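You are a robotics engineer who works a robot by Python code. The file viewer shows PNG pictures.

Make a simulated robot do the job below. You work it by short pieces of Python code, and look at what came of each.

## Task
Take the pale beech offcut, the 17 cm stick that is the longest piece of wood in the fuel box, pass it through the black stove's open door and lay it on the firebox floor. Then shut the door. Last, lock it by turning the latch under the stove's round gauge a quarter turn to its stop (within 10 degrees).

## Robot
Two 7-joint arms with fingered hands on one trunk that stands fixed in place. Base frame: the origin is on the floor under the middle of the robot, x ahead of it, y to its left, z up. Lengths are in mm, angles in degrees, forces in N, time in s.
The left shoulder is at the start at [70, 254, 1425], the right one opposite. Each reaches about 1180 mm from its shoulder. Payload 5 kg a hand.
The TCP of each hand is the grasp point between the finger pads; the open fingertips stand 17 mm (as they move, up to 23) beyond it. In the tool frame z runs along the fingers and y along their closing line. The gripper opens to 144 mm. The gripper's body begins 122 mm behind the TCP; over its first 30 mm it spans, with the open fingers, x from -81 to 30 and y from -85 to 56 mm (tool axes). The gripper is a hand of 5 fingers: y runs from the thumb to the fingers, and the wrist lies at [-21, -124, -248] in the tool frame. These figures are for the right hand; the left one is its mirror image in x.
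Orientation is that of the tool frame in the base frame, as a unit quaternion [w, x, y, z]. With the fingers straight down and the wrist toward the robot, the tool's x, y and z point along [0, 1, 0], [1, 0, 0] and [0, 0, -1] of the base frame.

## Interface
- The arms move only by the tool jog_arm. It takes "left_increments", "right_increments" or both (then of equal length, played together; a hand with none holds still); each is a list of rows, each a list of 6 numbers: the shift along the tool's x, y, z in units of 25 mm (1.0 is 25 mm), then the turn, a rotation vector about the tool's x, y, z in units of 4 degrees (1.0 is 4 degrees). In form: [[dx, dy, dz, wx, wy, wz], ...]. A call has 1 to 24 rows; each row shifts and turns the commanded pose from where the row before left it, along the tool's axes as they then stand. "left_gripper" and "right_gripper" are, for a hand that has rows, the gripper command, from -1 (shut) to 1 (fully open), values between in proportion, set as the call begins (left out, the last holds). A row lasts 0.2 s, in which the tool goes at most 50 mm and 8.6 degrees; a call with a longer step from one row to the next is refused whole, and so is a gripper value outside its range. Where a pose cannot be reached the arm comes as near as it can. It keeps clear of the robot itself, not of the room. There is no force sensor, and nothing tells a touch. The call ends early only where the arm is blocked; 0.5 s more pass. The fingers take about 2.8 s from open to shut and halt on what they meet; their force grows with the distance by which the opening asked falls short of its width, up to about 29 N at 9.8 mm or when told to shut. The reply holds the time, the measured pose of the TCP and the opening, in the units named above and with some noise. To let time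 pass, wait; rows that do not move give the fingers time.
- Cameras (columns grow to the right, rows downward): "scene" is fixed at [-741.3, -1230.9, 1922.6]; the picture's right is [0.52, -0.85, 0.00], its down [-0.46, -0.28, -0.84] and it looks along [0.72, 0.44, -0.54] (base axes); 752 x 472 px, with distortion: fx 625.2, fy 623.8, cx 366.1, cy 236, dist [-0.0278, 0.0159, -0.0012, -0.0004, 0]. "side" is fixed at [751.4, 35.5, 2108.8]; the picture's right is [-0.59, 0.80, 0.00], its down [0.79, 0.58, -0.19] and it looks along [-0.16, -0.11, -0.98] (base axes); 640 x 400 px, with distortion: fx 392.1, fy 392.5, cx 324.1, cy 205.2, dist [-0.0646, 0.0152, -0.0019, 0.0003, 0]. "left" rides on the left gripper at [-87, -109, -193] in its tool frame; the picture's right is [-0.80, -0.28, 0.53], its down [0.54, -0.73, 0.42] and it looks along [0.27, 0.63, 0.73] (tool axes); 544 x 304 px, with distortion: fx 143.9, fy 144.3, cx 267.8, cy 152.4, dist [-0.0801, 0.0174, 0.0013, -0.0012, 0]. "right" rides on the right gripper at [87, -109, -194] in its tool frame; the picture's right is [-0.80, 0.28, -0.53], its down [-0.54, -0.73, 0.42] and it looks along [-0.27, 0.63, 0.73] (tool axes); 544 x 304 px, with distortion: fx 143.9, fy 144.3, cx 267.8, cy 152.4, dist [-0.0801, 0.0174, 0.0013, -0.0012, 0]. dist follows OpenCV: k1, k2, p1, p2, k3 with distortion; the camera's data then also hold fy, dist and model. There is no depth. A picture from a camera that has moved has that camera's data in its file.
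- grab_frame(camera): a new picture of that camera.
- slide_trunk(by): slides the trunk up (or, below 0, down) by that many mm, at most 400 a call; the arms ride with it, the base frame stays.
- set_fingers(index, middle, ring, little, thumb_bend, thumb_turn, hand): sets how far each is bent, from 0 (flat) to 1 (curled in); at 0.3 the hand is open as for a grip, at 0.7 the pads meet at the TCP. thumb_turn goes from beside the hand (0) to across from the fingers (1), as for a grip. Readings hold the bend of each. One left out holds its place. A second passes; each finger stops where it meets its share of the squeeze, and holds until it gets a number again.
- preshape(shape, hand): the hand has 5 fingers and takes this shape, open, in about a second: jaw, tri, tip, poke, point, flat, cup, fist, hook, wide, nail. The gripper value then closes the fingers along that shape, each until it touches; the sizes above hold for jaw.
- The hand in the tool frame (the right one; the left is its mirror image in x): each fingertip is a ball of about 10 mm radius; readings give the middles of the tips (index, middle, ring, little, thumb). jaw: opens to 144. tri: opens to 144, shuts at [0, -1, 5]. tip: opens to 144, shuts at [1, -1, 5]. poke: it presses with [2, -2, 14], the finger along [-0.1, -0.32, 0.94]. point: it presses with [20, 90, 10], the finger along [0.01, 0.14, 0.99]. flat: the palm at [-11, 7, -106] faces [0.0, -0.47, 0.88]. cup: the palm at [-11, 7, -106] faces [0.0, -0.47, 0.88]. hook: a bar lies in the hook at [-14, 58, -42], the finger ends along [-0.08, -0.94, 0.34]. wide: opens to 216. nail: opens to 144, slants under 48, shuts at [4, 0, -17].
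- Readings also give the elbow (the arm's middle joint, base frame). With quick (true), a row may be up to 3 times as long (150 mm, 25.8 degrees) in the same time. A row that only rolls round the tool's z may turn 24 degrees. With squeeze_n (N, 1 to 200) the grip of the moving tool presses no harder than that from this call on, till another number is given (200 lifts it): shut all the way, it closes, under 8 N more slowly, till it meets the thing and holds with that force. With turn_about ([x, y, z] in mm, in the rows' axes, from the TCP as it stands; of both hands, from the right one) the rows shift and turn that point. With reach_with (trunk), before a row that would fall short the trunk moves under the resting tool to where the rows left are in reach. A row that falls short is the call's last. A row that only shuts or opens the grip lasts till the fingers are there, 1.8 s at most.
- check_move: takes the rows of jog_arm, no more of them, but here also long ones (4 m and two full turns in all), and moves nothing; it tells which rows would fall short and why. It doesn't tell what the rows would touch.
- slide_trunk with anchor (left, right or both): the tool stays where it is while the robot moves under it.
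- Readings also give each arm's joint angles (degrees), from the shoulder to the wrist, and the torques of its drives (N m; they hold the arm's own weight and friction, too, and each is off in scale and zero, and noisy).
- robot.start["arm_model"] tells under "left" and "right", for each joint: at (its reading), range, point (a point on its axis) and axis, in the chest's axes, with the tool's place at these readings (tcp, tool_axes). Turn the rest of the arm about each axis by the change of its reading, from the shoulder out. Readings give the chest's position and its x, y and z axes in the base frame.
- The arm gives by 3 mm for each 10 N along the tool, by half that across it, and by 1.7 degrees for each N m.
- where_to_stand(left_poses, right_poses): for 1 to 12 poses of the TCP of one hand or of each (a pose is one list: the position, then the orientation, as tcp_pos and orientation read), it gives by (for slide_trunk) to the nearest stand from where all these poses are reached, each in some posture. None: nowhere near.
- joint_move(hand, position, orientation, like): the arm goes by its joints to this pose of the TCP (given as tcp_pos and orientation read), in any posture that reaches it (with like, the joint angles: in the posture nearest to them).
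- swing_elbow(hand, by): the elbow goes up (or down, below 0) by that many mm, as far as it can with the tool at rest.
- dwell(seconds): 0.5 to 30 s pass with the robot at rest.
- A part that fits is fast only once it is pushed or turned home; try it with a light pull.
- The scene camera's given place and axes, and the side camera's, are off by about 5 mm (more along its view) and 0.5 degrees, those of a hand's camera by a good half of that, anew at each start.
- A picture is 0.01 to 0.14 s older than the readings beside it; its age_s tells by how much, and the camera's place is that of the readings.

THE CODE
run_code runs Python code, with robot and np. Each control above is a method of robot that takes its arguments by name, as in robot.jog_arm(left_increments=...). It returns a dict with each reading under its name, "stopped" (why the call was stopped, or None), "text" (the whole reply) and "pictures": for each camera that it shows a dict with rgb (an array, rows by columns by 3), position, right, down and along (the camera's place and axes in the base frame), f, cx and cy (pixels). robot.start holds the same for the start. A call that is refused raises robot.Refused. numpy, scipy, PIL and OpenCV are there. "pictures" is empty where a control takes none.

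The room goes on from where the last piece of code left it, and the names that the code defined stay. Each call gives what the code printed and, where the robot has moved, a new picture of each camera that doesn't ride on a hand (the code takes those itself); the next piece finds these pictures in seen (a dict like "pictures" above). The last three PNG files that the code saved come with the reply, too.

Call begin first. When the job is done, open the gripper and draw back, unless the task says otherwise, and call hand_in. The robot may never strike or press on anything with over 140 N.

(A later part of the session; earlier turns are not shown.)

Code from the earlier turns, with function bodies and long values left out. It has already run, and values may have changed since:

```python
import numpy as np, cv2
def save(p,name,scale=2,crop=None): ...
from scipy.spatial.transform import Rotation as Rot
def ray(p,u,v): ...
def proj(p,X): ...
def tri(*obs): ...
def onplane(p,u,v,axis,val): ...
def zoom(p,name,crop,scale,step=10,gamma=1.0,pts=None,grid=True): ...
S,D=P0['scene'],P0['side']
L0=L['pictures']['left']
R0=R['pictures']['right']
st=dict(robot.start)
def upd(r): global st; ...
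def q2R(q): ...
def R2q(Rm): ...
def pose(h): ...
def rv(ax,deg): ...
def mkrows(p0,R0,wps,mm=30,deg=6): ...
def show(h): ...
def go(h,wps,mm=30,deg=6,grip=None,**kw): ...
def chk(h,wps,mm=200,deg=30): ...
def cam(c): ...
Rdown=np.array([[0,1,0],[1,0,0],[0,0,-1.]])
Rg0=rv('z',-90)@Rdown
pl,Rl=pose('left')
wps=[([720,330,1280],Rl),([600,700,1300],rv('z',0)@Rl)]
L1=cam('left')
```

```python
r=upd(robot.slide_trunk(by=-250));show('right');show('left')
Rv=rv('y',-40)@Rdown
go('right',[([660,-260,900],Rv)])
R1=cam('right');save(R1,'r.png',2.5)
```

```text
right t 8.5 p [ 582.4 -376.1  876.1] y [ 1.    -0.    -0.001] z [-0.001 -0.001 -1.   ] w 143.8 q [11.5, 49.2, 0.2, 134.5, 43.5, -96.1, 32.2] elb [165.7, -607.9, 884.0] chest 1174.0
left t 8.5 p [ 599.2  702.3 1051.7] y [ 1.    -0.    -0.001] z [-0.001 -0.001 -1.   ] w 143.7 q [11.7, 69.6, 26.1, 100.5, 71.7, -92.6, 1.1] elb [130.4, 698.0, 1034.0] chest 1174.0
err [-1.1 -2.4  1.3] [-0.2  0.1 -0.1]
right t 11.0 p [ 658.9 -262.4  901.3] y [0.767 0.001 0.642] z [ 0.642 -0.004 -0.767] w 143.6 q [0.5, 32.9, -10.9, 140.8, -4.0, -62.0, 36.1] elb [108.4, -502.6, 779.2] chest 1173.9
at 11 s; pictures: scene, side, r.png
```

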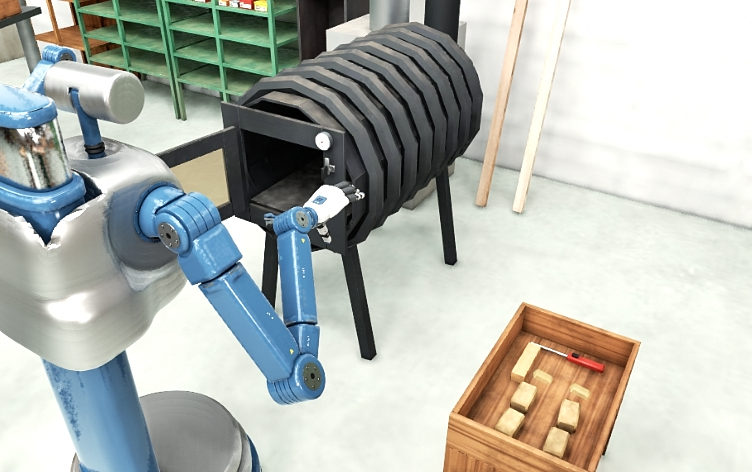

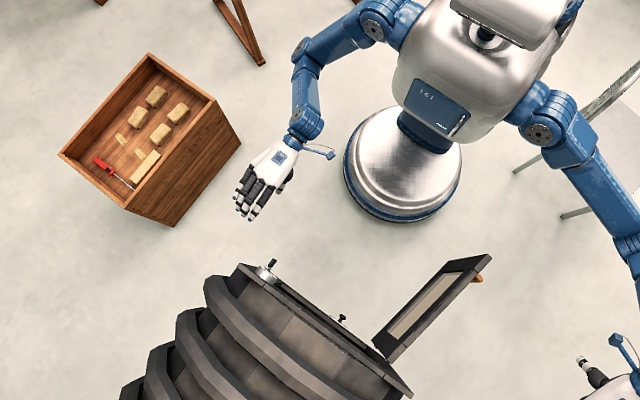

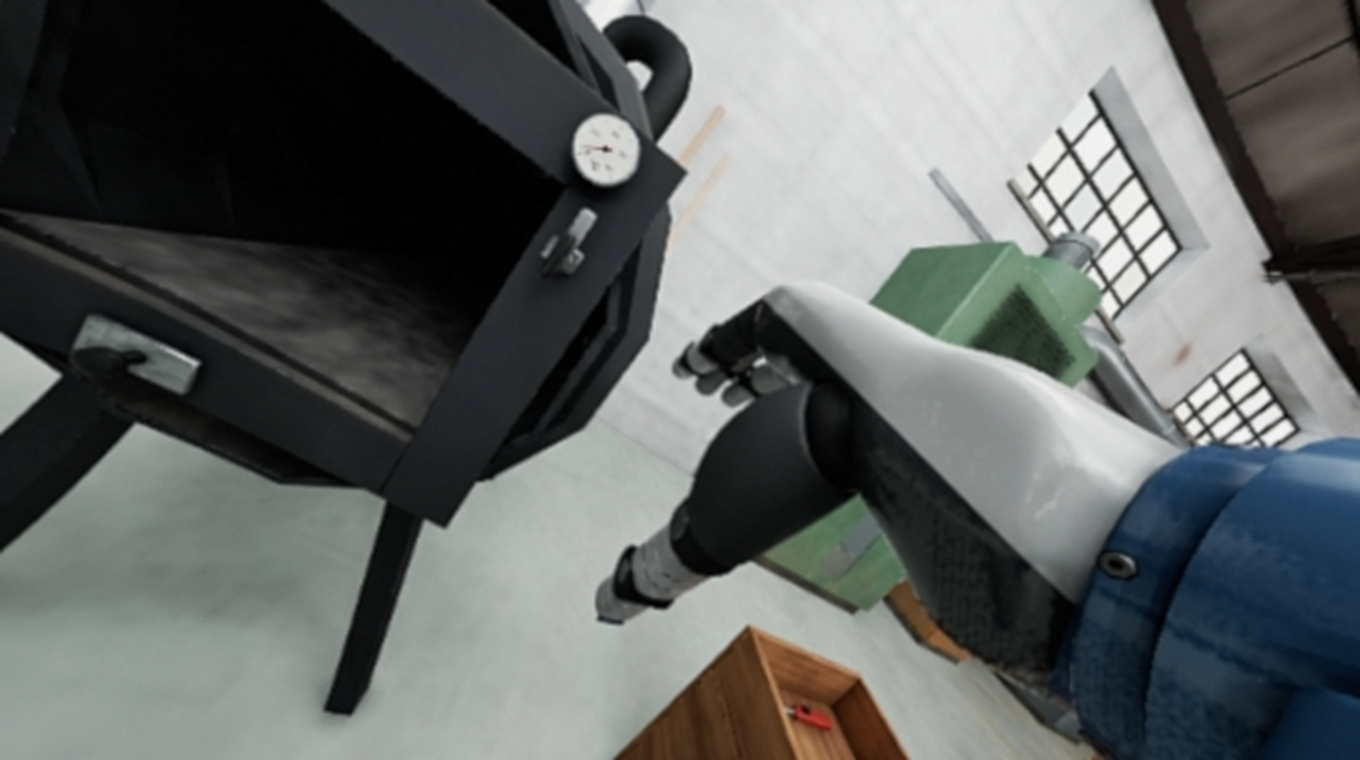

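```python
S1=seen['scene'];D1=seen['side']
go('right',[([700,-40,900],rv('y',-30)@Rdown)])
R2=cam('right')
zoom(R1,'a.png',(0,30,290,220),4.5,gamma=.55)
zoom(R2,'b.png',(0,0,544,304),2.7,step=20,gamma=.55)
zoom(S1,'c.png',(210,90,370,270),6,gamma=.55)
```

```text
err [-0.8  0.9  1.1] [ 0.3 -0.3 -0. ]
right t 13.2 p [699.2 -39.1 901.1] y [ 0.864 -0.002  0.504] z [ 0.504  0.004 -0.864] w 143.6 q [24.3, 12.1, -38.1, 128.8, -17.4, -87.4, 37.3] elb [285.9, -327.9, 764.6] chest 1173.2
at 13 s; pictures: scene, side, a.png, b.png, c.png
```

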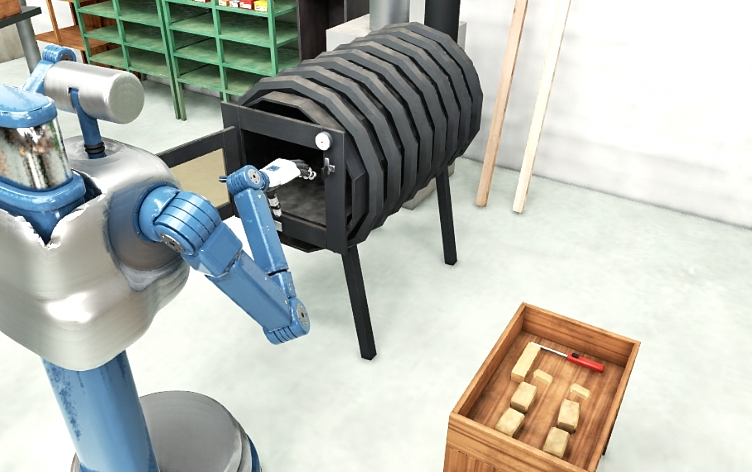

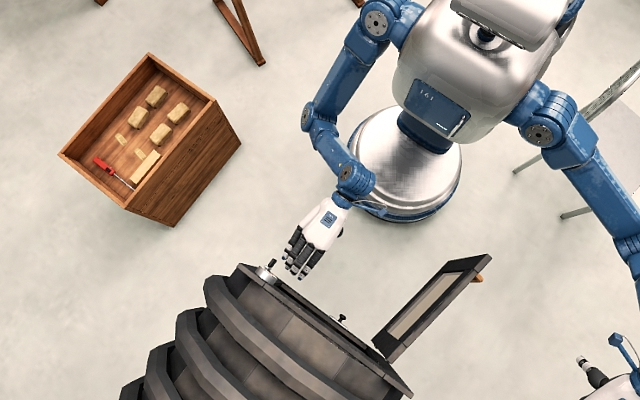

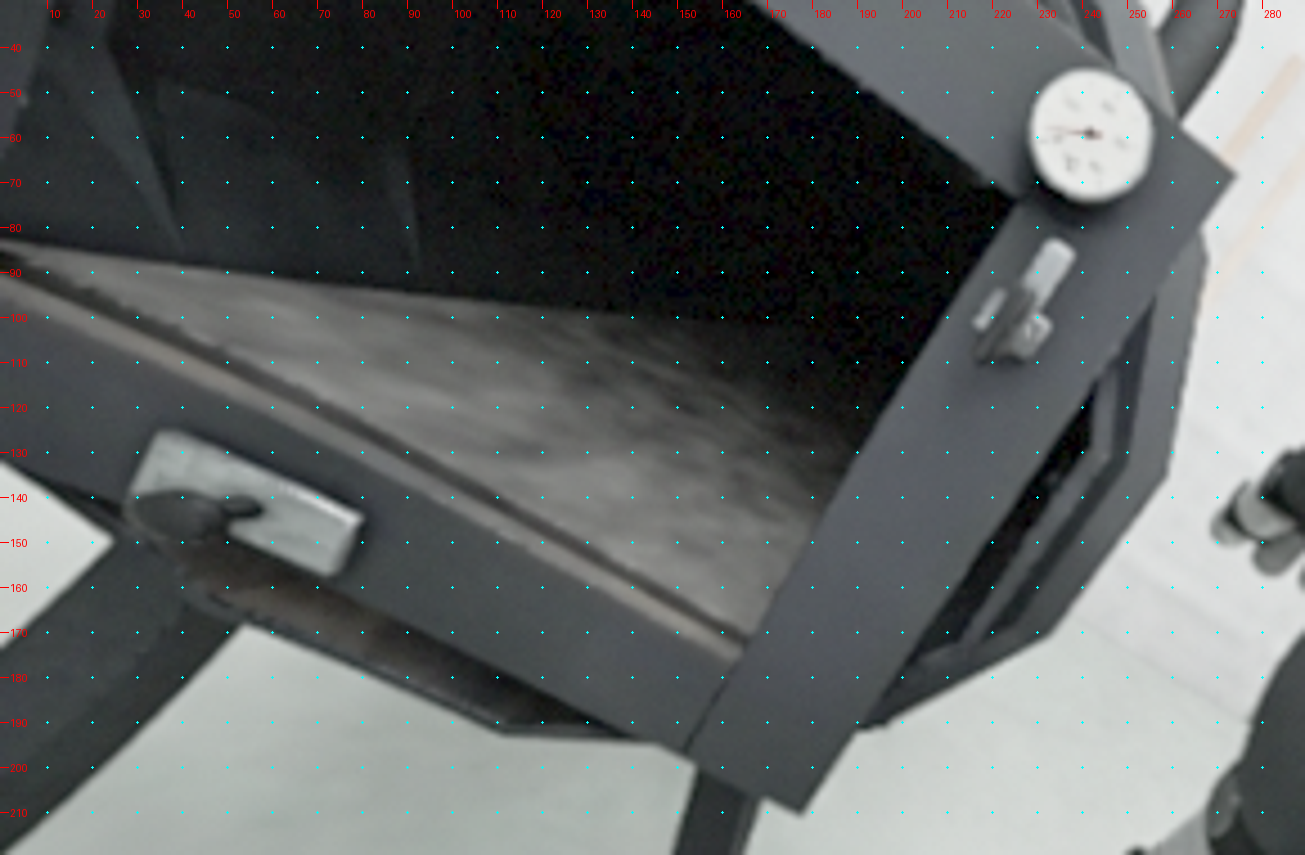

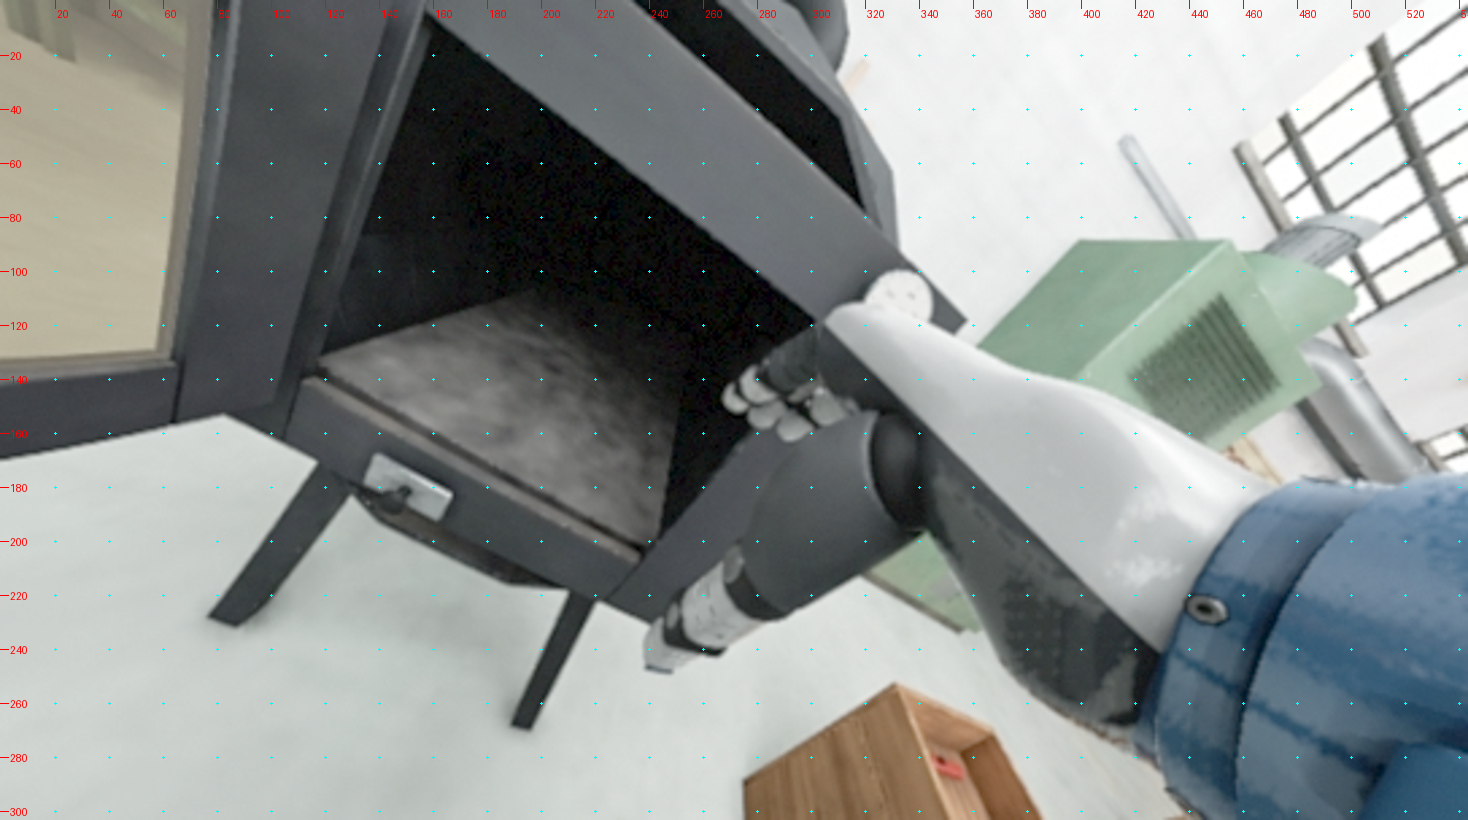

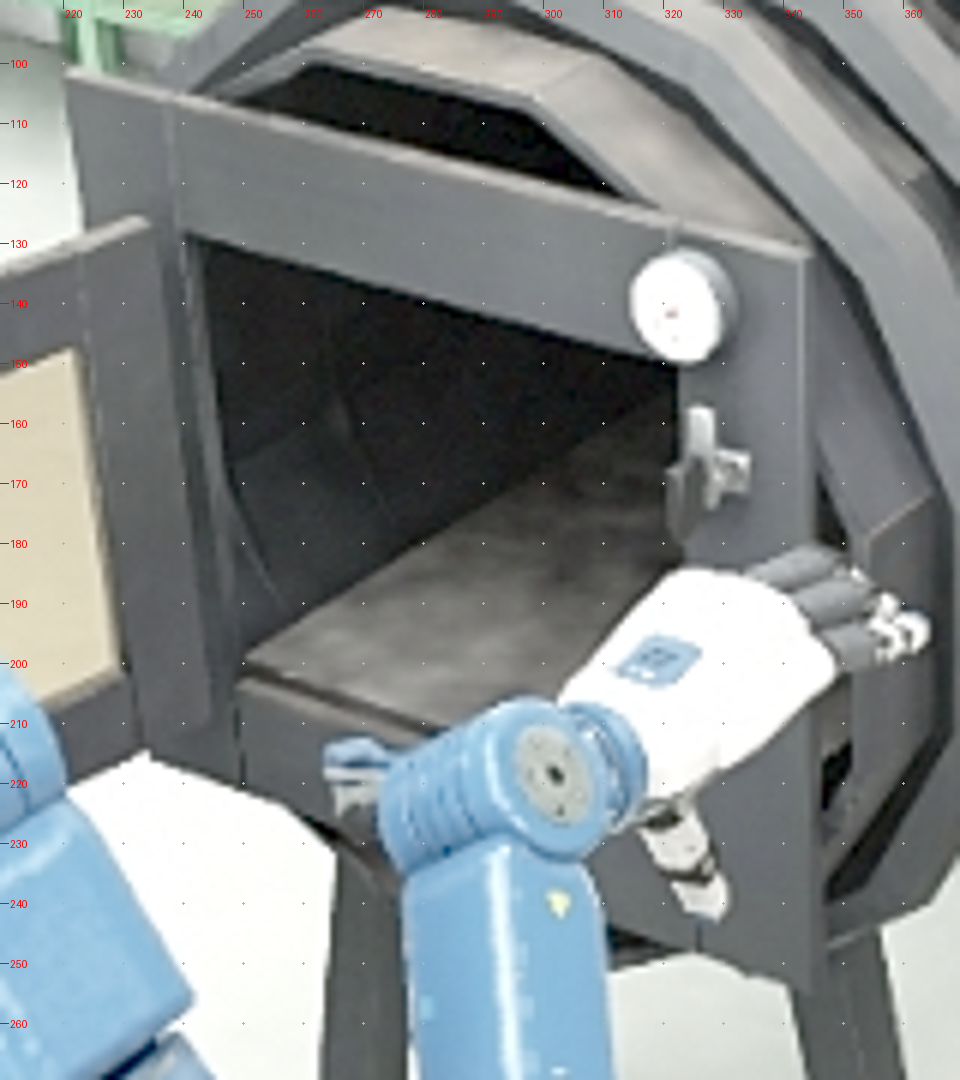

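```python
S2=seen['scene']
print('sill left',tri((R2,112,140.5),(S1,249.5,204),(L0,318,198),(R0,96.5,76)))
print('sill right',tri((R2,235.5,208.5),(R1,162.5,177),(L0,402.5,149.5),(R0,179.5,127.5)))
print('floor left',tri((R2,117,132),(S1,250.5,198.5),(L0,314,192.5),(R0,100.5,69.5)))
print('top left',tri((R2,155.5,4),(S1,240,128)))
print('plate tr',tri((R2,358,118.5),(R1,274,68.5),(S1,344,132.5),(R0,224,60)))
print('gauge',tri((R1,242,59),(S1,321.5,141.5),(R0,191,58.5),(L0,465,64.5)))
print('bar top',tri((R1,236,84),(S1,326.3,157.3),(R0,192.5,79),(L0,464,83)))
for x in (838,842,846): print(x,onplane(R1,225,74,0,x),onplane(R1,162.5,177,0,x),onplane(R2,235.5,208.5,0,x),onplane(R2,112,140.5,0,x))
for x in (852,857,862): print(x,onplane(R1,167,170,0,x),onplane(R1,100,133,0,x),onplane(R2,238,203,0,x),onplane(R2,117,132,0,x))
for z in (695,705,715): print(z,'left edge',onplane(R1,10,84,2,z),onplane(R1,140,100,2,z),onplane(R2,190,108,2,z),onplane(S1,300,169.5,2,z),'right edge',onplane(R2,244,195,2,z),onplane(R2,250,155,2,z),onplane(L0,376,122,2,z))
go('right',[([620,-300,900],rv('y',-30)@Rdown)])
for sh in ('tri','tip'):
    r=upd(robot.preshape(shape=sh,hand='right'));print(sh,r['right_fingertips'],r['right_bend'],r['right_gripper_width'])
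r=upd(robot.preshape(shape='tri',hand='right'))
for g in (-0.1,-0.4):
    r=upd(robot.jog_arm(right_increments=[[0]*6],right_gripper=g));print(g,r['right_fingertips'],r['right_bend'],r['right_gripper_width'])
save(cam('right'),'r.png',2)
```

```text
sill left (array([841.3, 289.1, 693.2]), [3.6, 6.1, 2.4, 4.4])
sill right (array([842. , -83.1, 689.2]), [3.5, 3.6, 9.6, 4.6])
floor left (array([864.4, 296.1, 706.6]), [6.4, 3.0, 5.5, 0.4])
top left (array([ 854.5,  300.5, 1012.9]), [1.1, 1.1])
plate tr (array([ 842.3, -168.6, 1100. ]), [2.8, 1.1, 4.6, 3.2])
gauge (array([ 815.3,  -97.9, 1063.2]), [1.5, 2.8, 3.7, 1.7])
bar top (array([ 810.8, -117. , 1011.3]), [2.9, 3.6, 4.6, 1.4])
838 [ 838.   -80.6 1014.3] [838.  -81.7 688.4] [838.  -83.1 688.2] [838.  289.  691.3]
842 [ 842.   -79.6 1014.7] [842.  -80.7 685.4] [842.  -84.6 684.3] [842.  291.9 687.4]
846 [ 846.   -78.7 1015.1] [846.  -79.8 682.4] [846.  -86.2 680.3] [846.  294.9 683.5]
852 [852.  -79.5 705.3] [852.  110.1 703.7] [852.  -82.7 699.3] [852.  293.6 710.3]
857 [857.  -78.3 701.9] [857.  113.6 700.2] [857.  -84.6 694.7] [857.  297.2 705.9]
862 [862.  -77.1 698.4] [862.  117.2 696.8] [862.  -86.5 690.1] [862.  300.7 701.4]
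695 left edge [883.1 312.1 695. ] [1266.8  305.7  695. ] [1307.   311.9  695. ] [1197.4  301.1  695. ] right edge [ 905.  -100.1  695. ] [1219.5  -91.9  695. ] [1007.8 -103.4  695. ]
705 left edge [867.9 295.  705. ] [1238.1  288.8  705. ] [1282.   303.6  705. ] [1181.6  288.6  705. ] right edge [892.6 -95.4 705. ] [1197.2  -87.5  705. ] [1002.5  -98.9  705. ]
715 left edge [852.7 277.8 715. ] [1209.3  271.8  715. ] [1257.   295.3  715. ] [1165.8  276.1  715. ] right edge [880.2 -90.8 715. ] [1175.   -83.2  715. ] [997.2 -94.3 715. ]
err [2.4 0.6 1.3] [0.3 0.  0.1]
right t 15.9 p [ 622.4 -299.4  901.3] y [ 0.866 -0.001  0.5  ] z [ 0.5    0.005 -0.866] w 143.6 q [0.6, 41.6, -5.2, 144.2, 11.1, -71.9, 37.6] elb [109.5, -562.8, 823.3] chest 1173.9
tri [[12.0, 81.2, 5.5], [-12.7, 82.1, 5.9], [-36.3, -9.7, -76.0], [-52.1, -12.9, -80.6], [0.0, -83.5, 2.9]] [0.31, 0.3, 0.94, 0.93, 0.31, 0.97] 142.3
tip [[-0.4, 79.7, 5.2], [-13.3, -5.2, -65.2], [-36.0, -9.7, -78.7], [-52.0, -12.4, -87.2], [0.0, -83.5, 2.9]] [0.31, 0.92, 0.95, 0.96, 0.31, 0.97] 140.4
-0.1 [[12.0, 42.1, 5.7], [-14.0, 43.1, 4.3], [-35.2, -10.9, -78.2], [-50.9, -11.9, -88.4], [-0.4, -43.9, 3.6]] [0.52, 0.52, 0.95, 0.96, 0.52, 1.0] 65.6
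-0.4 [[11.8, 30.7, 5.5], [-13.2, 31.4, 5.4], [-35.2, -10.9, -78.2], [-51.8, -12.1, -88.0], [-0.3, -33.6, 4.6]] [0.58, 0.58, 0.95, 0.96, 0.58, 1.0] 42.6
at 22 s; pictures: scene, side, r.png
```

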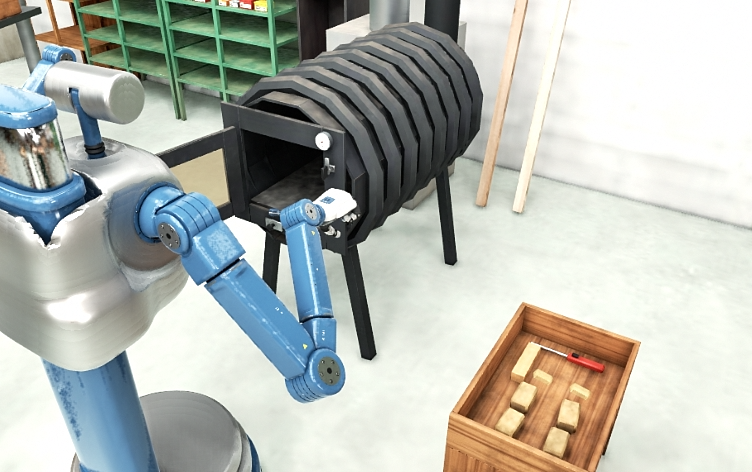

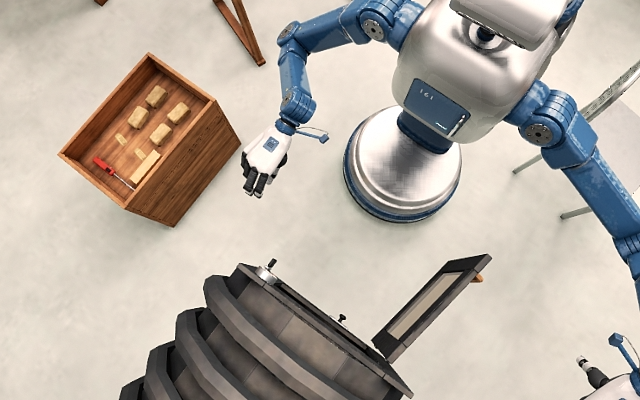

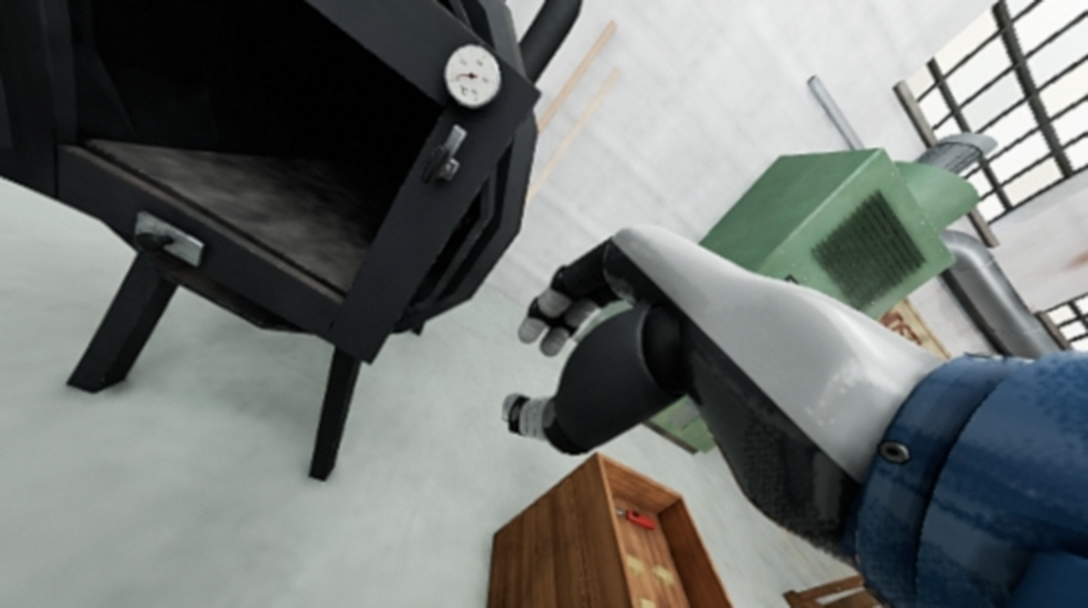

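```python
r=upd(robot.jog_arm(right_increments=[[0]*6],right_gripper=0.0))
Rg=rv('y',-22)@Rg0
wps=[([640,-520,930],rv('z',-45)@rv('y',-20)@Rdown),([740,-800,950],Rg)]
r=chk('right',wps)
if 'every row' in r['text']:
    go('right',wps)
    print(st['trunk travel left (down, up)'])
save(cam('right'),'r.png',2)
```

```text
every row is in reach
right fingertips at the last pose, as now bent (base frame): [[752.0, -847.0, 951.0], [730.0, -847.0, 942.0], [677.0, -790.0, 1011.0], [658.0, -788.0, 1014.0], [740.0, -754.0, 948.0]]
err [-3.  -1.1 -0.7] [ 0.1  0.1 -0.1]
right t 27.4 p [ 737.  -801.1  949.3] y [-0.002 -1.    -0.002] z [ 0.373  0.002 -0.928] w 69.4 q [35.9, 38.2, 16.7, 88.4, -2.8, -99.1, 64.8] elb [311.5, -548.4, 903.3] chest 1174.7
[-272.0, 668.0]
at 27 s; pictures: scene, side, r.png
```

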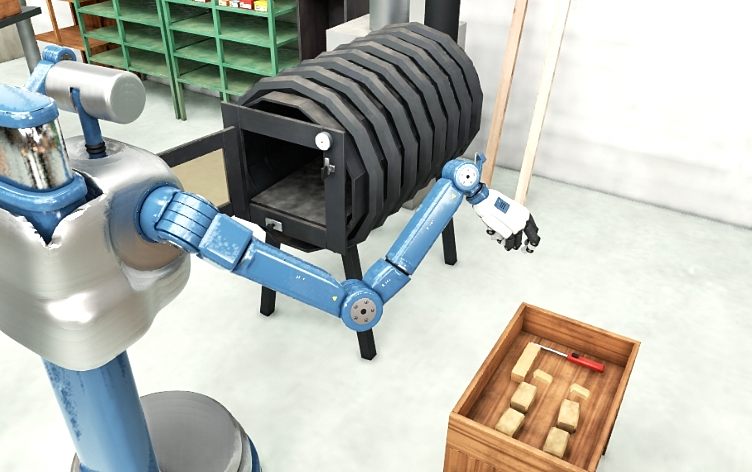

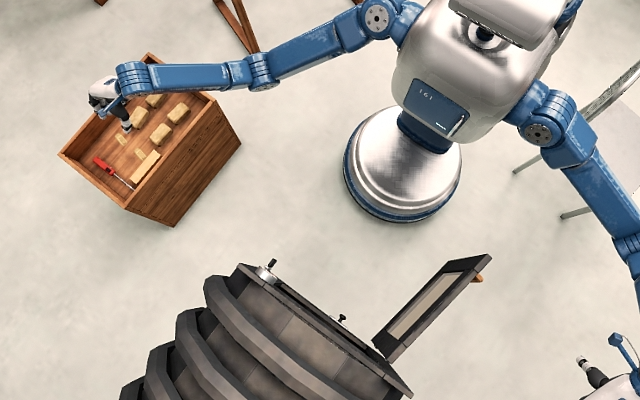

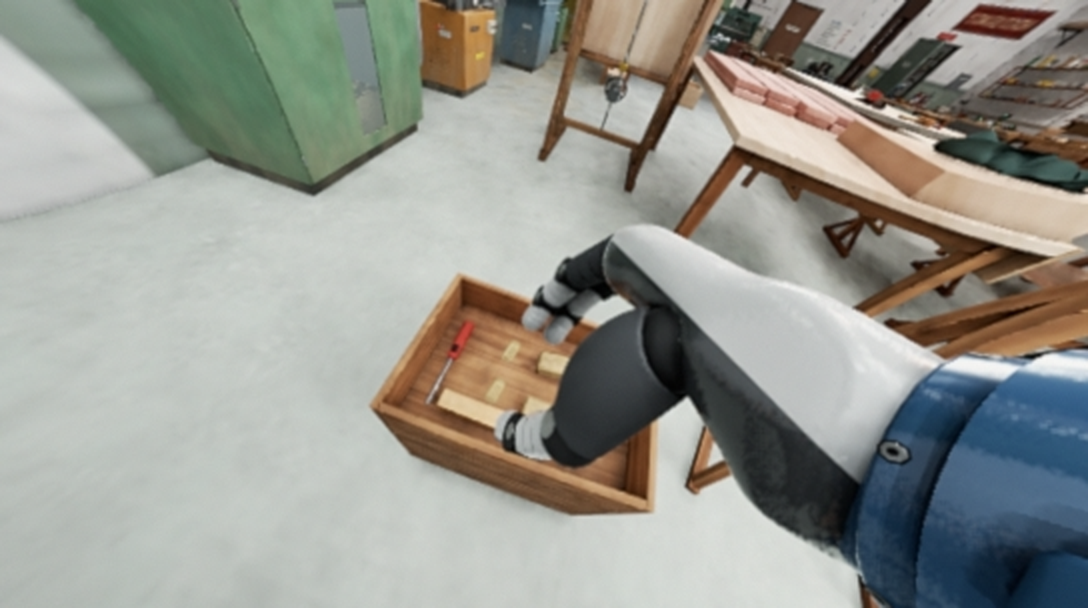

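```python
r=upd(robot.slide_trunk(by=-270));show('right');show('left');print(st['trunk travel left (down, up)'])
R3=cam('right')
go('right',[([720,-891,610],Rg)])
R4=cam('right')
chk('right',[([830,-891,600],Rg),([830,-891,458],Rg)],mm=50)
zoom(R3,'a.png',(130,100,350,304),5)
zoom(R4,'b.png',(100,70,330,290),5)
```

```text
right t 31.4 p [ 737.6 -801.8  679.2] y [-0.003 -1.     0.006] z [ 0.373 -0.006 -0.928] w 69.4 q [35.7, 38.3, 16.4, 88.5, -2.8, -98.8, 65.3] elb [310.4, -552.1, 631.2] chest 904.7
left t 31.4 p [599.5 701.6 782.2] y [ 1.    -0.    -0.001] z [-0.001 -0.001 -1.   ] w 143.7 q [11.7, 69.4, 26.1, 100.6, 71.6, -92.6, 1.1] elb [131.4, 698.7, 765.9] chest 904.7
[-2.0, 938.0]
err [-1.   0.3  1.4] [0.3 0.3 0.1]
right t 32.6 p [ 719.  -890.7  611.4] y [ 0.001 -1.    -0.006] z [ 0.369  0.006 -0.929] w 69.4 q [31.9, 40.7, 21.9, 77.9, 0.3, -86.6, 61.7] elb [280.5, -570.7, 628.1] chest 904.7
every row is in reach
right fingertips at the last pose, as now bent (base frame): [[845.0, -937.0, 457.0], [822.0, -937.0, 448.0], [770.0, -881.0, 517.0], [751.0, -879.0, 520.0], [834.0, -844.0, 454.0]]
at 33 s; pictures: scene, side, a.png, b.png
```

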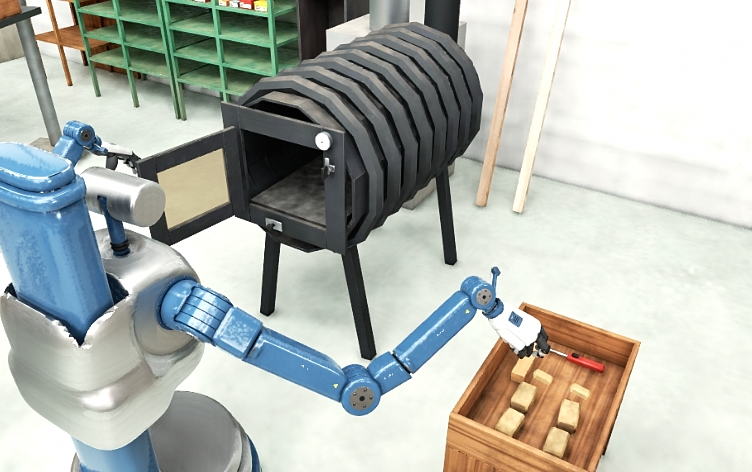

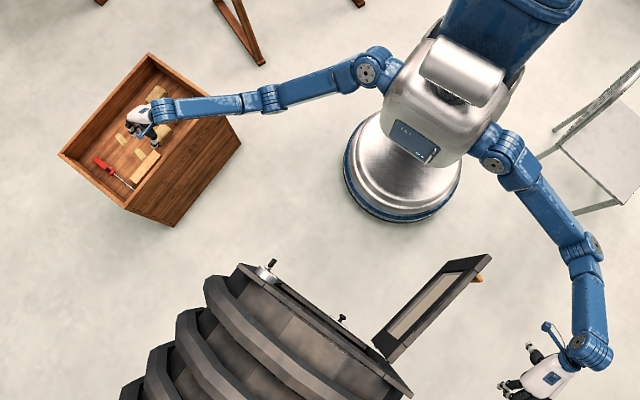

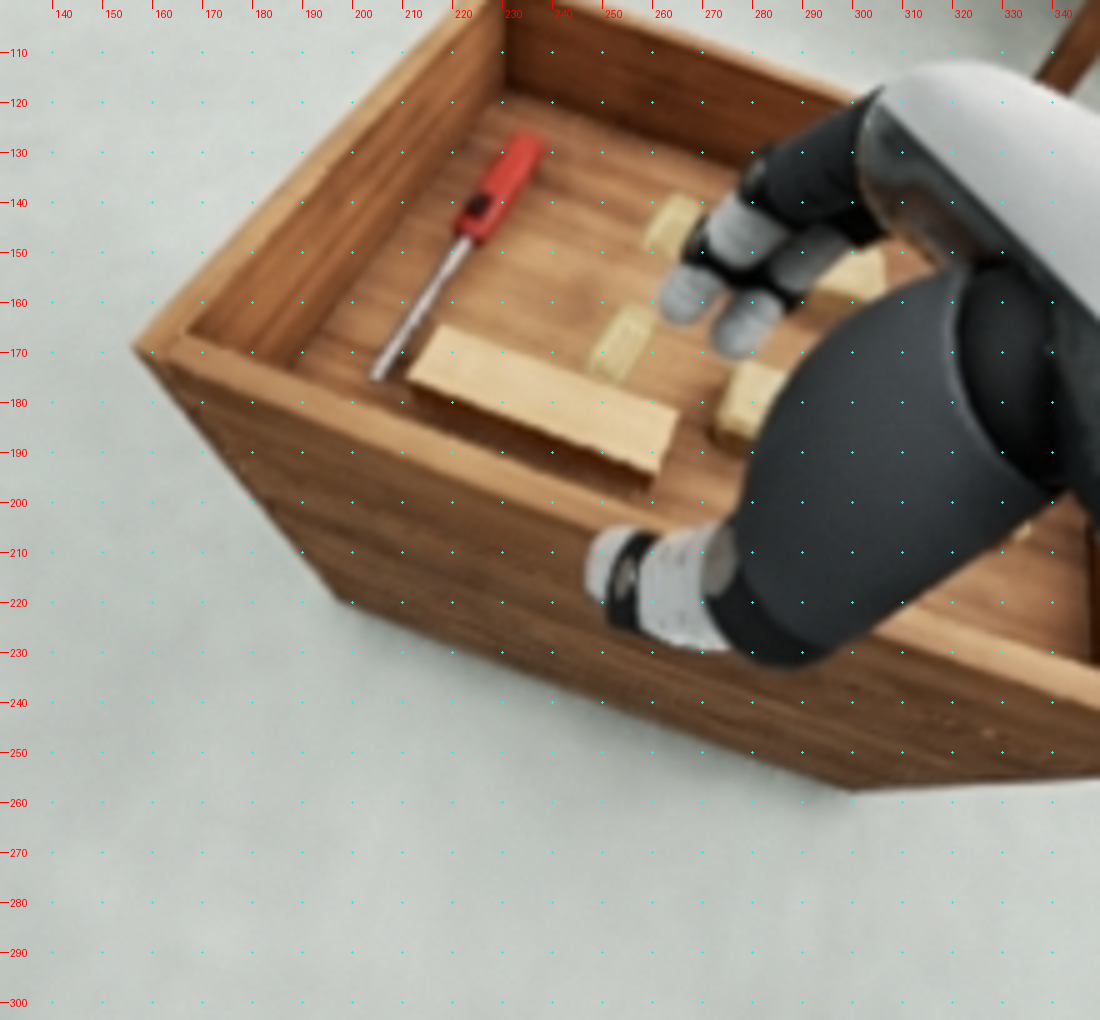

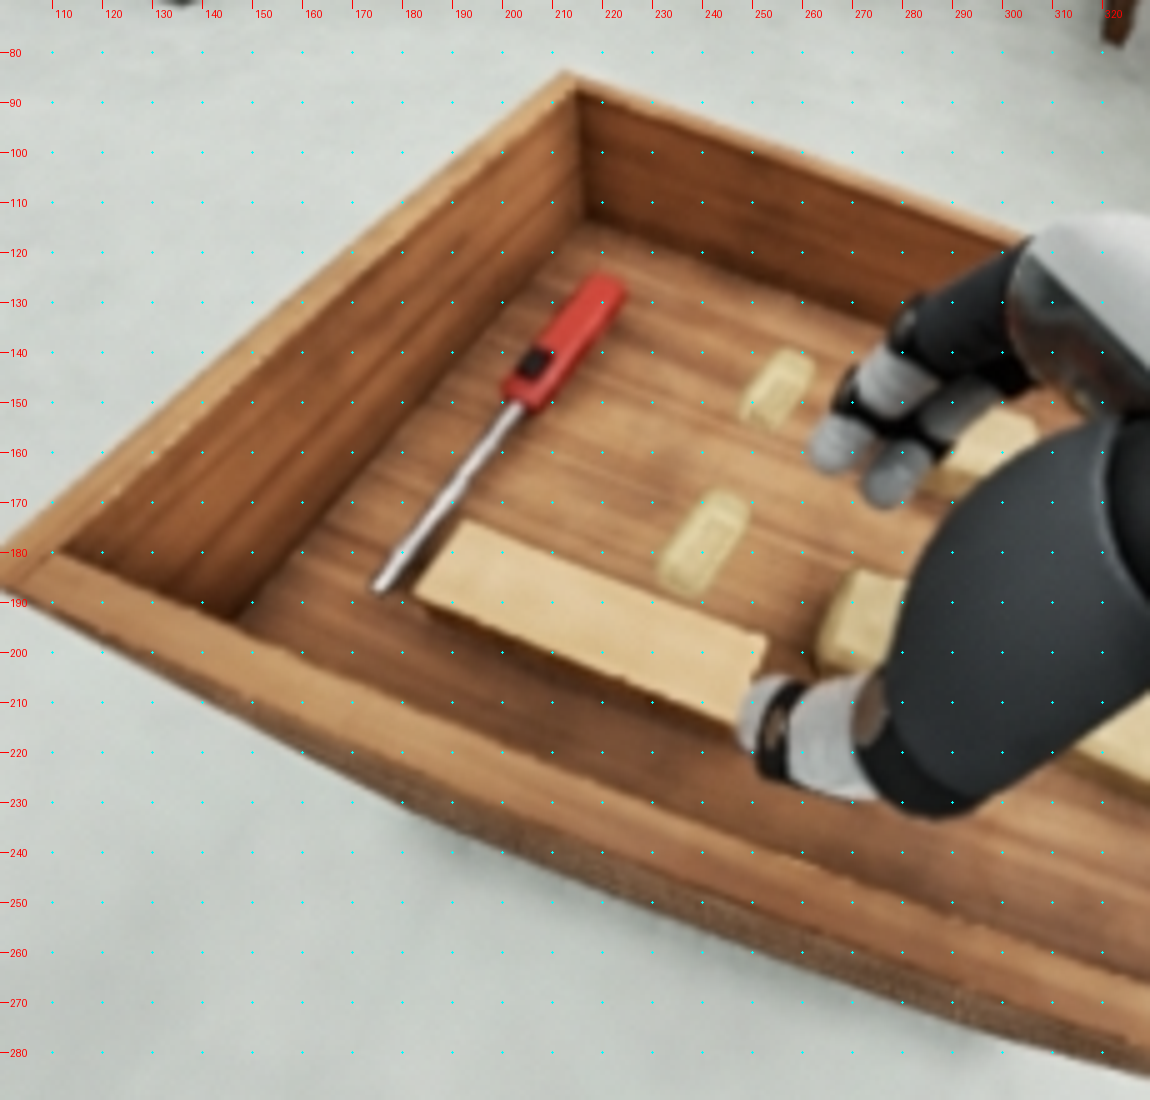

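```python
print('far left',tri((S,529.5,342),(D,136,183.5),(R3,210.8,174.5),(R4,182.3,188)))
print('far right',tri((S,540.5,347.5),(D,129.5,178),(R3,217.5,164.3),(R4,192.3,173.3)))
print('near left',tri((S,511,372),(D,160.5,154.5),(R3,261,194.5)))
print('near right',tri((S,524.5,376),(D,153.5,149),(R3,265.5,182),(R4,253,197)))
for z in (472,477,482):
    print(z,onplane(R4,182.3,188,2,z),onplane(R4,192.3,173.3,2,z),onplane(R4,253,197,2,z),onplane(R3,261,194.5,2,z))
print('floor corner B',tri((S,624.5,367),(D,78,161),(R3,230.5,117),(R4,216.5,113)))
print('floor corner A',tri((S,521.5,330),(R4,147,193.5)))
print('rim inner A',tri((S,525,305.5),(R4,111,179.5),(R3,167,165.5)))
print('rim inner B',tri((S,633.5,342.8),(R4,215,88),(D,62,153)))
for uv in [(231,185),(239,189),(250,170),(243,167)]: print(onplane(R4,*uv,2,455))
print('stick bottom near end',onplane(S,510.5,379,0,737),onplane(S,523,383,0,737))
print('inner wall',onplane(R4,200,213,2,550),onplane(R4,260,241,2,550))
print('finger check',proj(R4,[pose('right')[0]+pose('right')[1]@np.array(t) for t in st['right_fingertips']]))
```

```text
far left (array([ 900. , -871.1,  474.8]), [2.0, 2.6, 0.7, 3.8])
far right (array([ 899.7, -912.9,  472.3]), [1.5, 2.0, 0.6, 1.1])
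near left (array([ 735.1, -868.9,  475.9]), [0.8, 3.7, 3.0])
near right (array([ 734.2, -911.3,  479.7]), [1.8, 3.7, 2.5, 2.3])
472 [ 897.4 -870.1  472. ] [ 898.7 -912.8  472. ] [ 732.  -913.5  472. ] [ 732.2 -869.3  472. ]
477 [ 895.  -868.8  477. ] [ 896.2 -910.9  477. ] [ 732.  -911.6  477. ] [ 732.3 -867.2  477. ]
482 [ 892.6 -867.6  482. ] [ 893.8 -909.1  482. ] [ 731.9 -909.7  482. ] [ 732.5 -865.1  482. ]
floor corner B (array([  982.7, -1177. ,   445.6]), [2.2, 5.1, 2.6, 2.7])
floor corner A (array([ 959.1, -826.8,  468.3]), [3.4, 3.4])
rim inner A (array([ 977.5, -815.5,  557.4]), [1.8, 1.7, 0.2])
rim inner B (array([  985.3, -1181.2,   550.8]), [2.8, 5.4, 4.3])
[ 798.5 -928.7  455. ]
[ 774.5 -926.4  455. ]
[ 768.6 -991.9  455. ]
[ 791.  -992.9  455. ]
stick bottom near end [ 737.  -870.2  442.7] [ 737.  -911.9  446.9]
inner wall [ 806.8 -823.4  550. ] [ 693.7 -817.3  550. ]
finger check [[266.39249199 159.64090316]
 [276.82043138 166.10807518]
 [318.14262454 187.29911805]
 [333.20766292 192.35233508]
 [254.43246746 210.91911851]]
at 33 s; pictures: none, as the robot has not moved
```

```python
p,Rm=pose('right')
for uv in [(340,198),(322,212),(305,225),(292,232),(283,232.5),(272,229),(258,226),(250,223),(247,213)]:
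    o,d=ray(R4,*uv);o=Rm.T@(o-p);d=Rm.T@d
    print(uv,[(o+d*(x-o[0])/d[0]).round() for x in (-5,3,10)])
for t in (10,14,18):
    print(t);chk('right',[([832,-891,600],rv('y',-t)@Rg0),([832,-891,464],rv('y',-t)@Rg0)],mm=50)
zoom(cam('side'),'a.png',(110,80,200,170),10)
```

```text
(340, 198) [array([  -5.,  -52., -130.]), array([   3.,  -57., -135.]), array([  10.,  -61., -140.])]
(322, 212) [array([  -5.,  -60., -113.]), array([   3.,  -65., -120.]), array([  10.,  -68., -126.])]
(305, 225) [array([ -5., -70., -96.]), array([   3.,  -73., -104.]), array([  10.,  -76., -112.])]
(292, 232) [array([ -5., -75., -80.]), array([  3., -78., -90.]), array([ 10., -81., -99.])]
(283, 232.5) [array([ -5., -75., -67.]), array([  3., -78., -78.]), array([ 10., -81., -87.])]
(272, 229) [array([ -5., -71., -45.]), array([  3., -75., -58.]), array([ 10., -78., -69.])]
(258, 226) [array([ -5., -67., -10.]), array([  3., -70., -26.]), array([ 10., -74., -40.])]
(250, 223) [array([ -5., -61.,  18.]), array([  3., -65.,  -0.]), array([ 10., -69., -16.])]
(247, 213) [array([ -5., -43.,  45.]), array([  3., -49.,  24.]), array([ 10., -54.,   6.])]
10
every row is in reach
right fingertips at the last pose, as now bent (base frame): [[847.0, -937.0, 461.0], [822.0, -937.0, 456.0], [786.0, -881.0, 535.0], [767.0, -879.0, 542.0], [835.0, -844.0, 460.0]]
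14
every row is in reach
right fingertips at the last pose, as now bent (base frame): [[847.0, -937.0, 462.0], [823.0, -937.0, 455.0], [781.0, -881.0, 531.0], [762.0, -879.0, 537.0], [835.0, -844.0, 460.0]]
18
every row is in reach
right fingertips at the last pose, as now bent (base frame): [[847.0, -937.0, 463.0], [823.0, -937.0, 455.0], [776.0, -881.0, 527.0], [757.0, -879.0, 532.0], [835.0, -844.0, 460.0]]
at 33 s; pictures: scene, side, a.png
```

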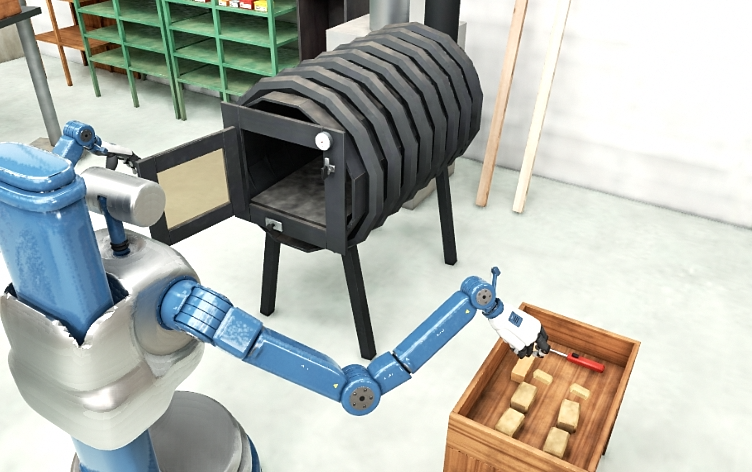

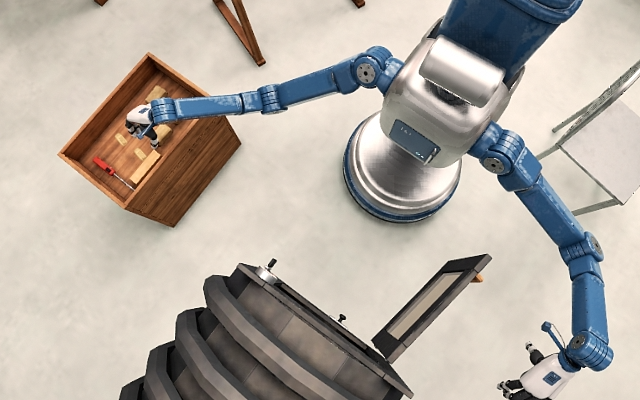

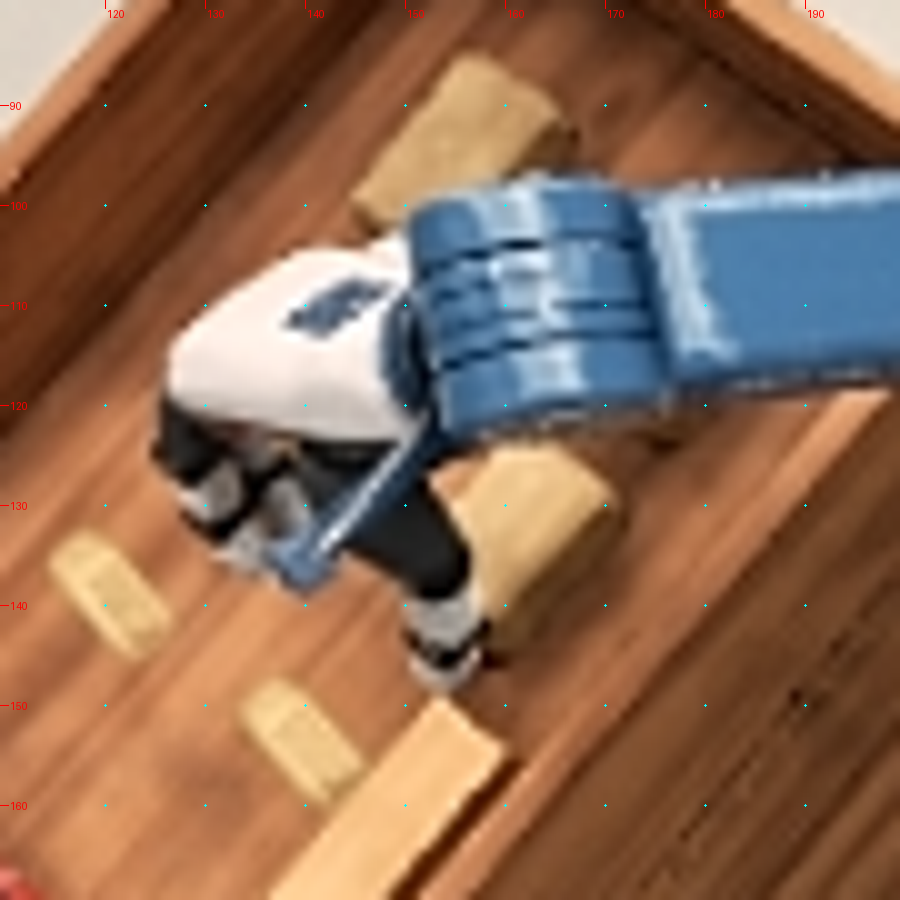

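```python
print(onplane(R4,216.5,113,0,986),onplane(R4,216.5,113,1,-1181),onplane(S,624.5,367,0,986),onplane(S,570,346,0,986),onplane(R3,230.5,117,1,-1181),onplane(R4,260,129,1,-1181))
Rg=rv('x',4)@rv('y',-14)@Rg0
print(Rg@[-21,-124,-248])
r=upd(robot.jog_arm(right_increments=[[0]*6],right_gripper=-0.15));print(r['right_gripper_width'],r['right_fingertips'])
r=chk('right',[([830,-895,600],Rg),([830,-895,466],Rg)],mm=50)
go('right',[([830,-897,600],Rg),([830,-897,540],Rg)],mm=20)
R5=cam('right')
zoom(R5,'b.png',(150,100,350,290),5.5,pts=[[898,-871,475],[898,-912,475],[733,-870,475],[733,-912,475]])
```

```text
[  986.  -1187.1   436.5] [  982.1 -1181.    442.3] [  986.  -1174.8   442.6] [ 986.  -990.8  448.4] [  981.7 -1181.    442.5] [  800.1 -1181.    441.7]
[-80.37284036 107.26659695 243.62898783]
61.4 [[12.2, 39.5, 6.0], [-13.5, 41.0, 5.3], [-35.2, -10.9, -78.2], [-50.9, -12.0, -88.2], [-0.3, -42.4, 4.5]]
every row is in reach
right fingertips at the last pose, as now bent (base frame): [[843.0, -934.0, 460.0], [819.0, -934.0, 454.0], [777.0, -889.0, 534.0], [759.0, -887.0, 539.0], [831.0, -852.0, 465.0]]
err [ 0.8  0.9 -1.3] [-0.1 -0.4  0. ]
right t 36.6 p [ 830.8 -896.1  538.7] y [ 0.001 -0.998 -0.068] z [ 0.248  0.066 -0.966] w 61.8 q [55.7, 37.9, 7.8, 39.9, -7.4, -73.4, 62.6] elb [393.8, -542.6, 730.2] chest 905.1
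at 37 s; pictures: scene, side, b.png
```

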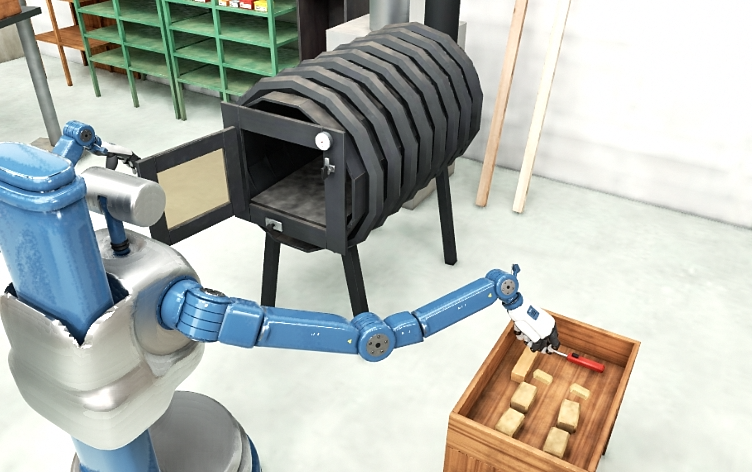

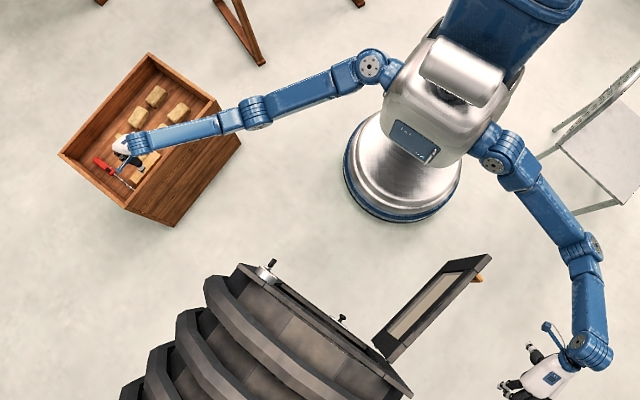

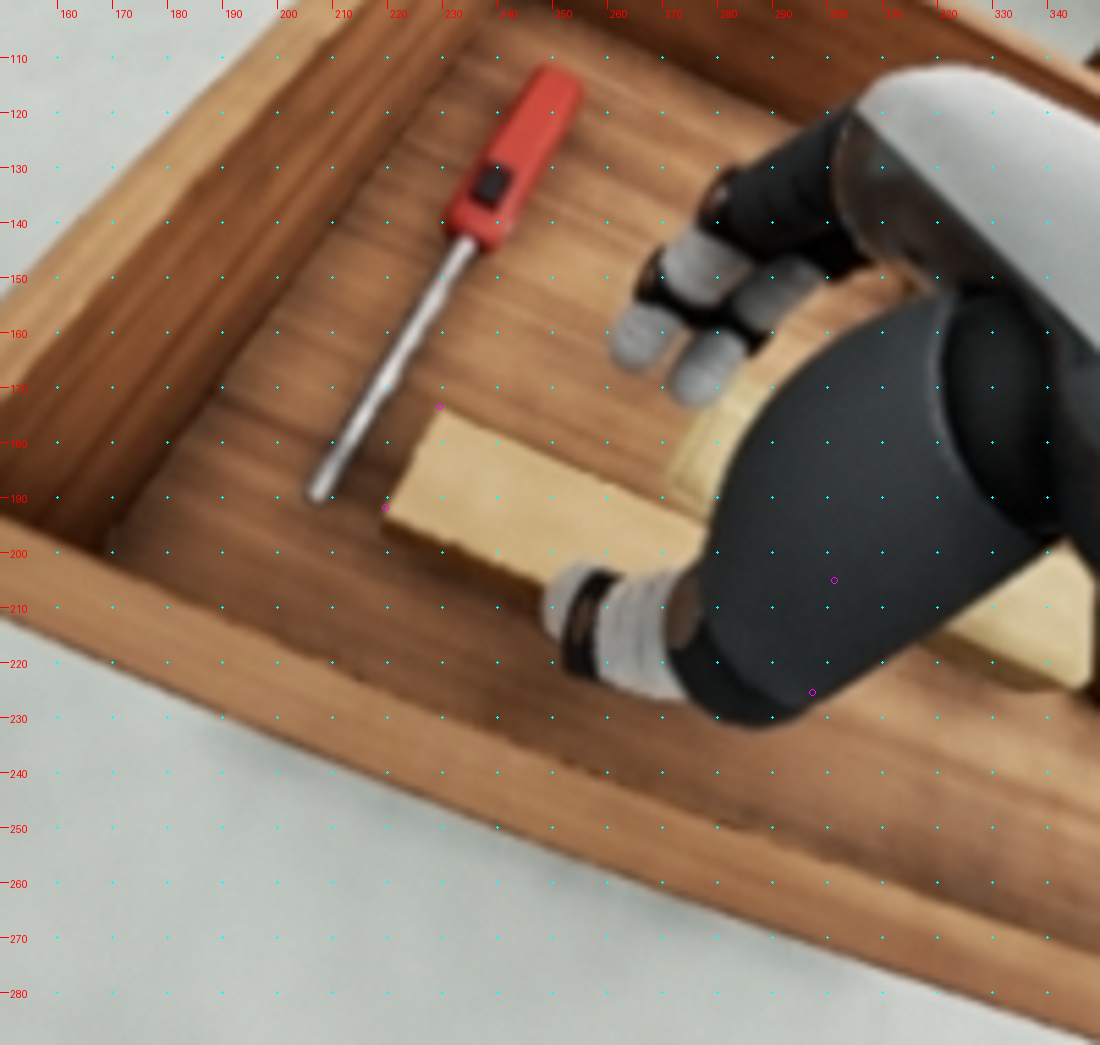

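```python
print(onplane(R5,200,213,2,551),onplane(R5,280,250,2,551), onplane(R5,272,186,2,455))
go('right',[([829,-895,495],Rg)],mm=10)
Ra=cam('right')
go('right',[([829,-894,466],Rg)],mm=6)
R6=cam('right')
print(st['right_fingertips'],st['right_joint torques'])
zoom(Ra,'a.png',(150,100,350,290),4,grid=False)
zoom(R6,'b.png',(150,100,350,290),5.5,pts=[[898,-871,475],[898,-912,475],[733,-870,475],[733,-912,475]])
zoom(cam('scene'),'c.png',(480,290,620,410),7)
```

```text
[ 899.2 -819.   551. ] [ 786.6 -814.5  551. ] [ 802.1 -933.7  455. ]
err [-1.5 -0.1  1. ] [-0.1 -0.3  0. ]
right t 38.2 p [ 827.5 -895.1  496. ] y [ 0.    -0.998 -0.068] z [ 0.246  0.066 -0.967] w 61.8 q [53.5, 37.2, 8.3, 37.9, -7.4, -69.8, 63.9] elb [388.1, -541.2, 713.6] chest 905.1
err [1.2 0.6 0.1] [0.  0.2 0.2]
right t 39.8 p [ 830.2 -893.4  466.1] y [ 0.002 -0.998 -0.07 ] z [ 0.238  0.069 -0.969] w 61.8 q [53.9, 36.7, 7.9, 33.7, -8.0, -66.3, 64.9] elb [389.9, -537.0, 717.5] chest 905.1
[[12.2, 39.5, 6.0], [-13.5, 41.0, 5.3], [-35.3, -10.6, -79.1], [-50.9, -12.0, -88.2], [-0.3, -42.4, 4.5]] [38.23, 20.89, 1.27, 17.57, -1.71, 1.12, -0.17]
at 40 s; pictures: scene, side, a.png, b.png, c.png
```

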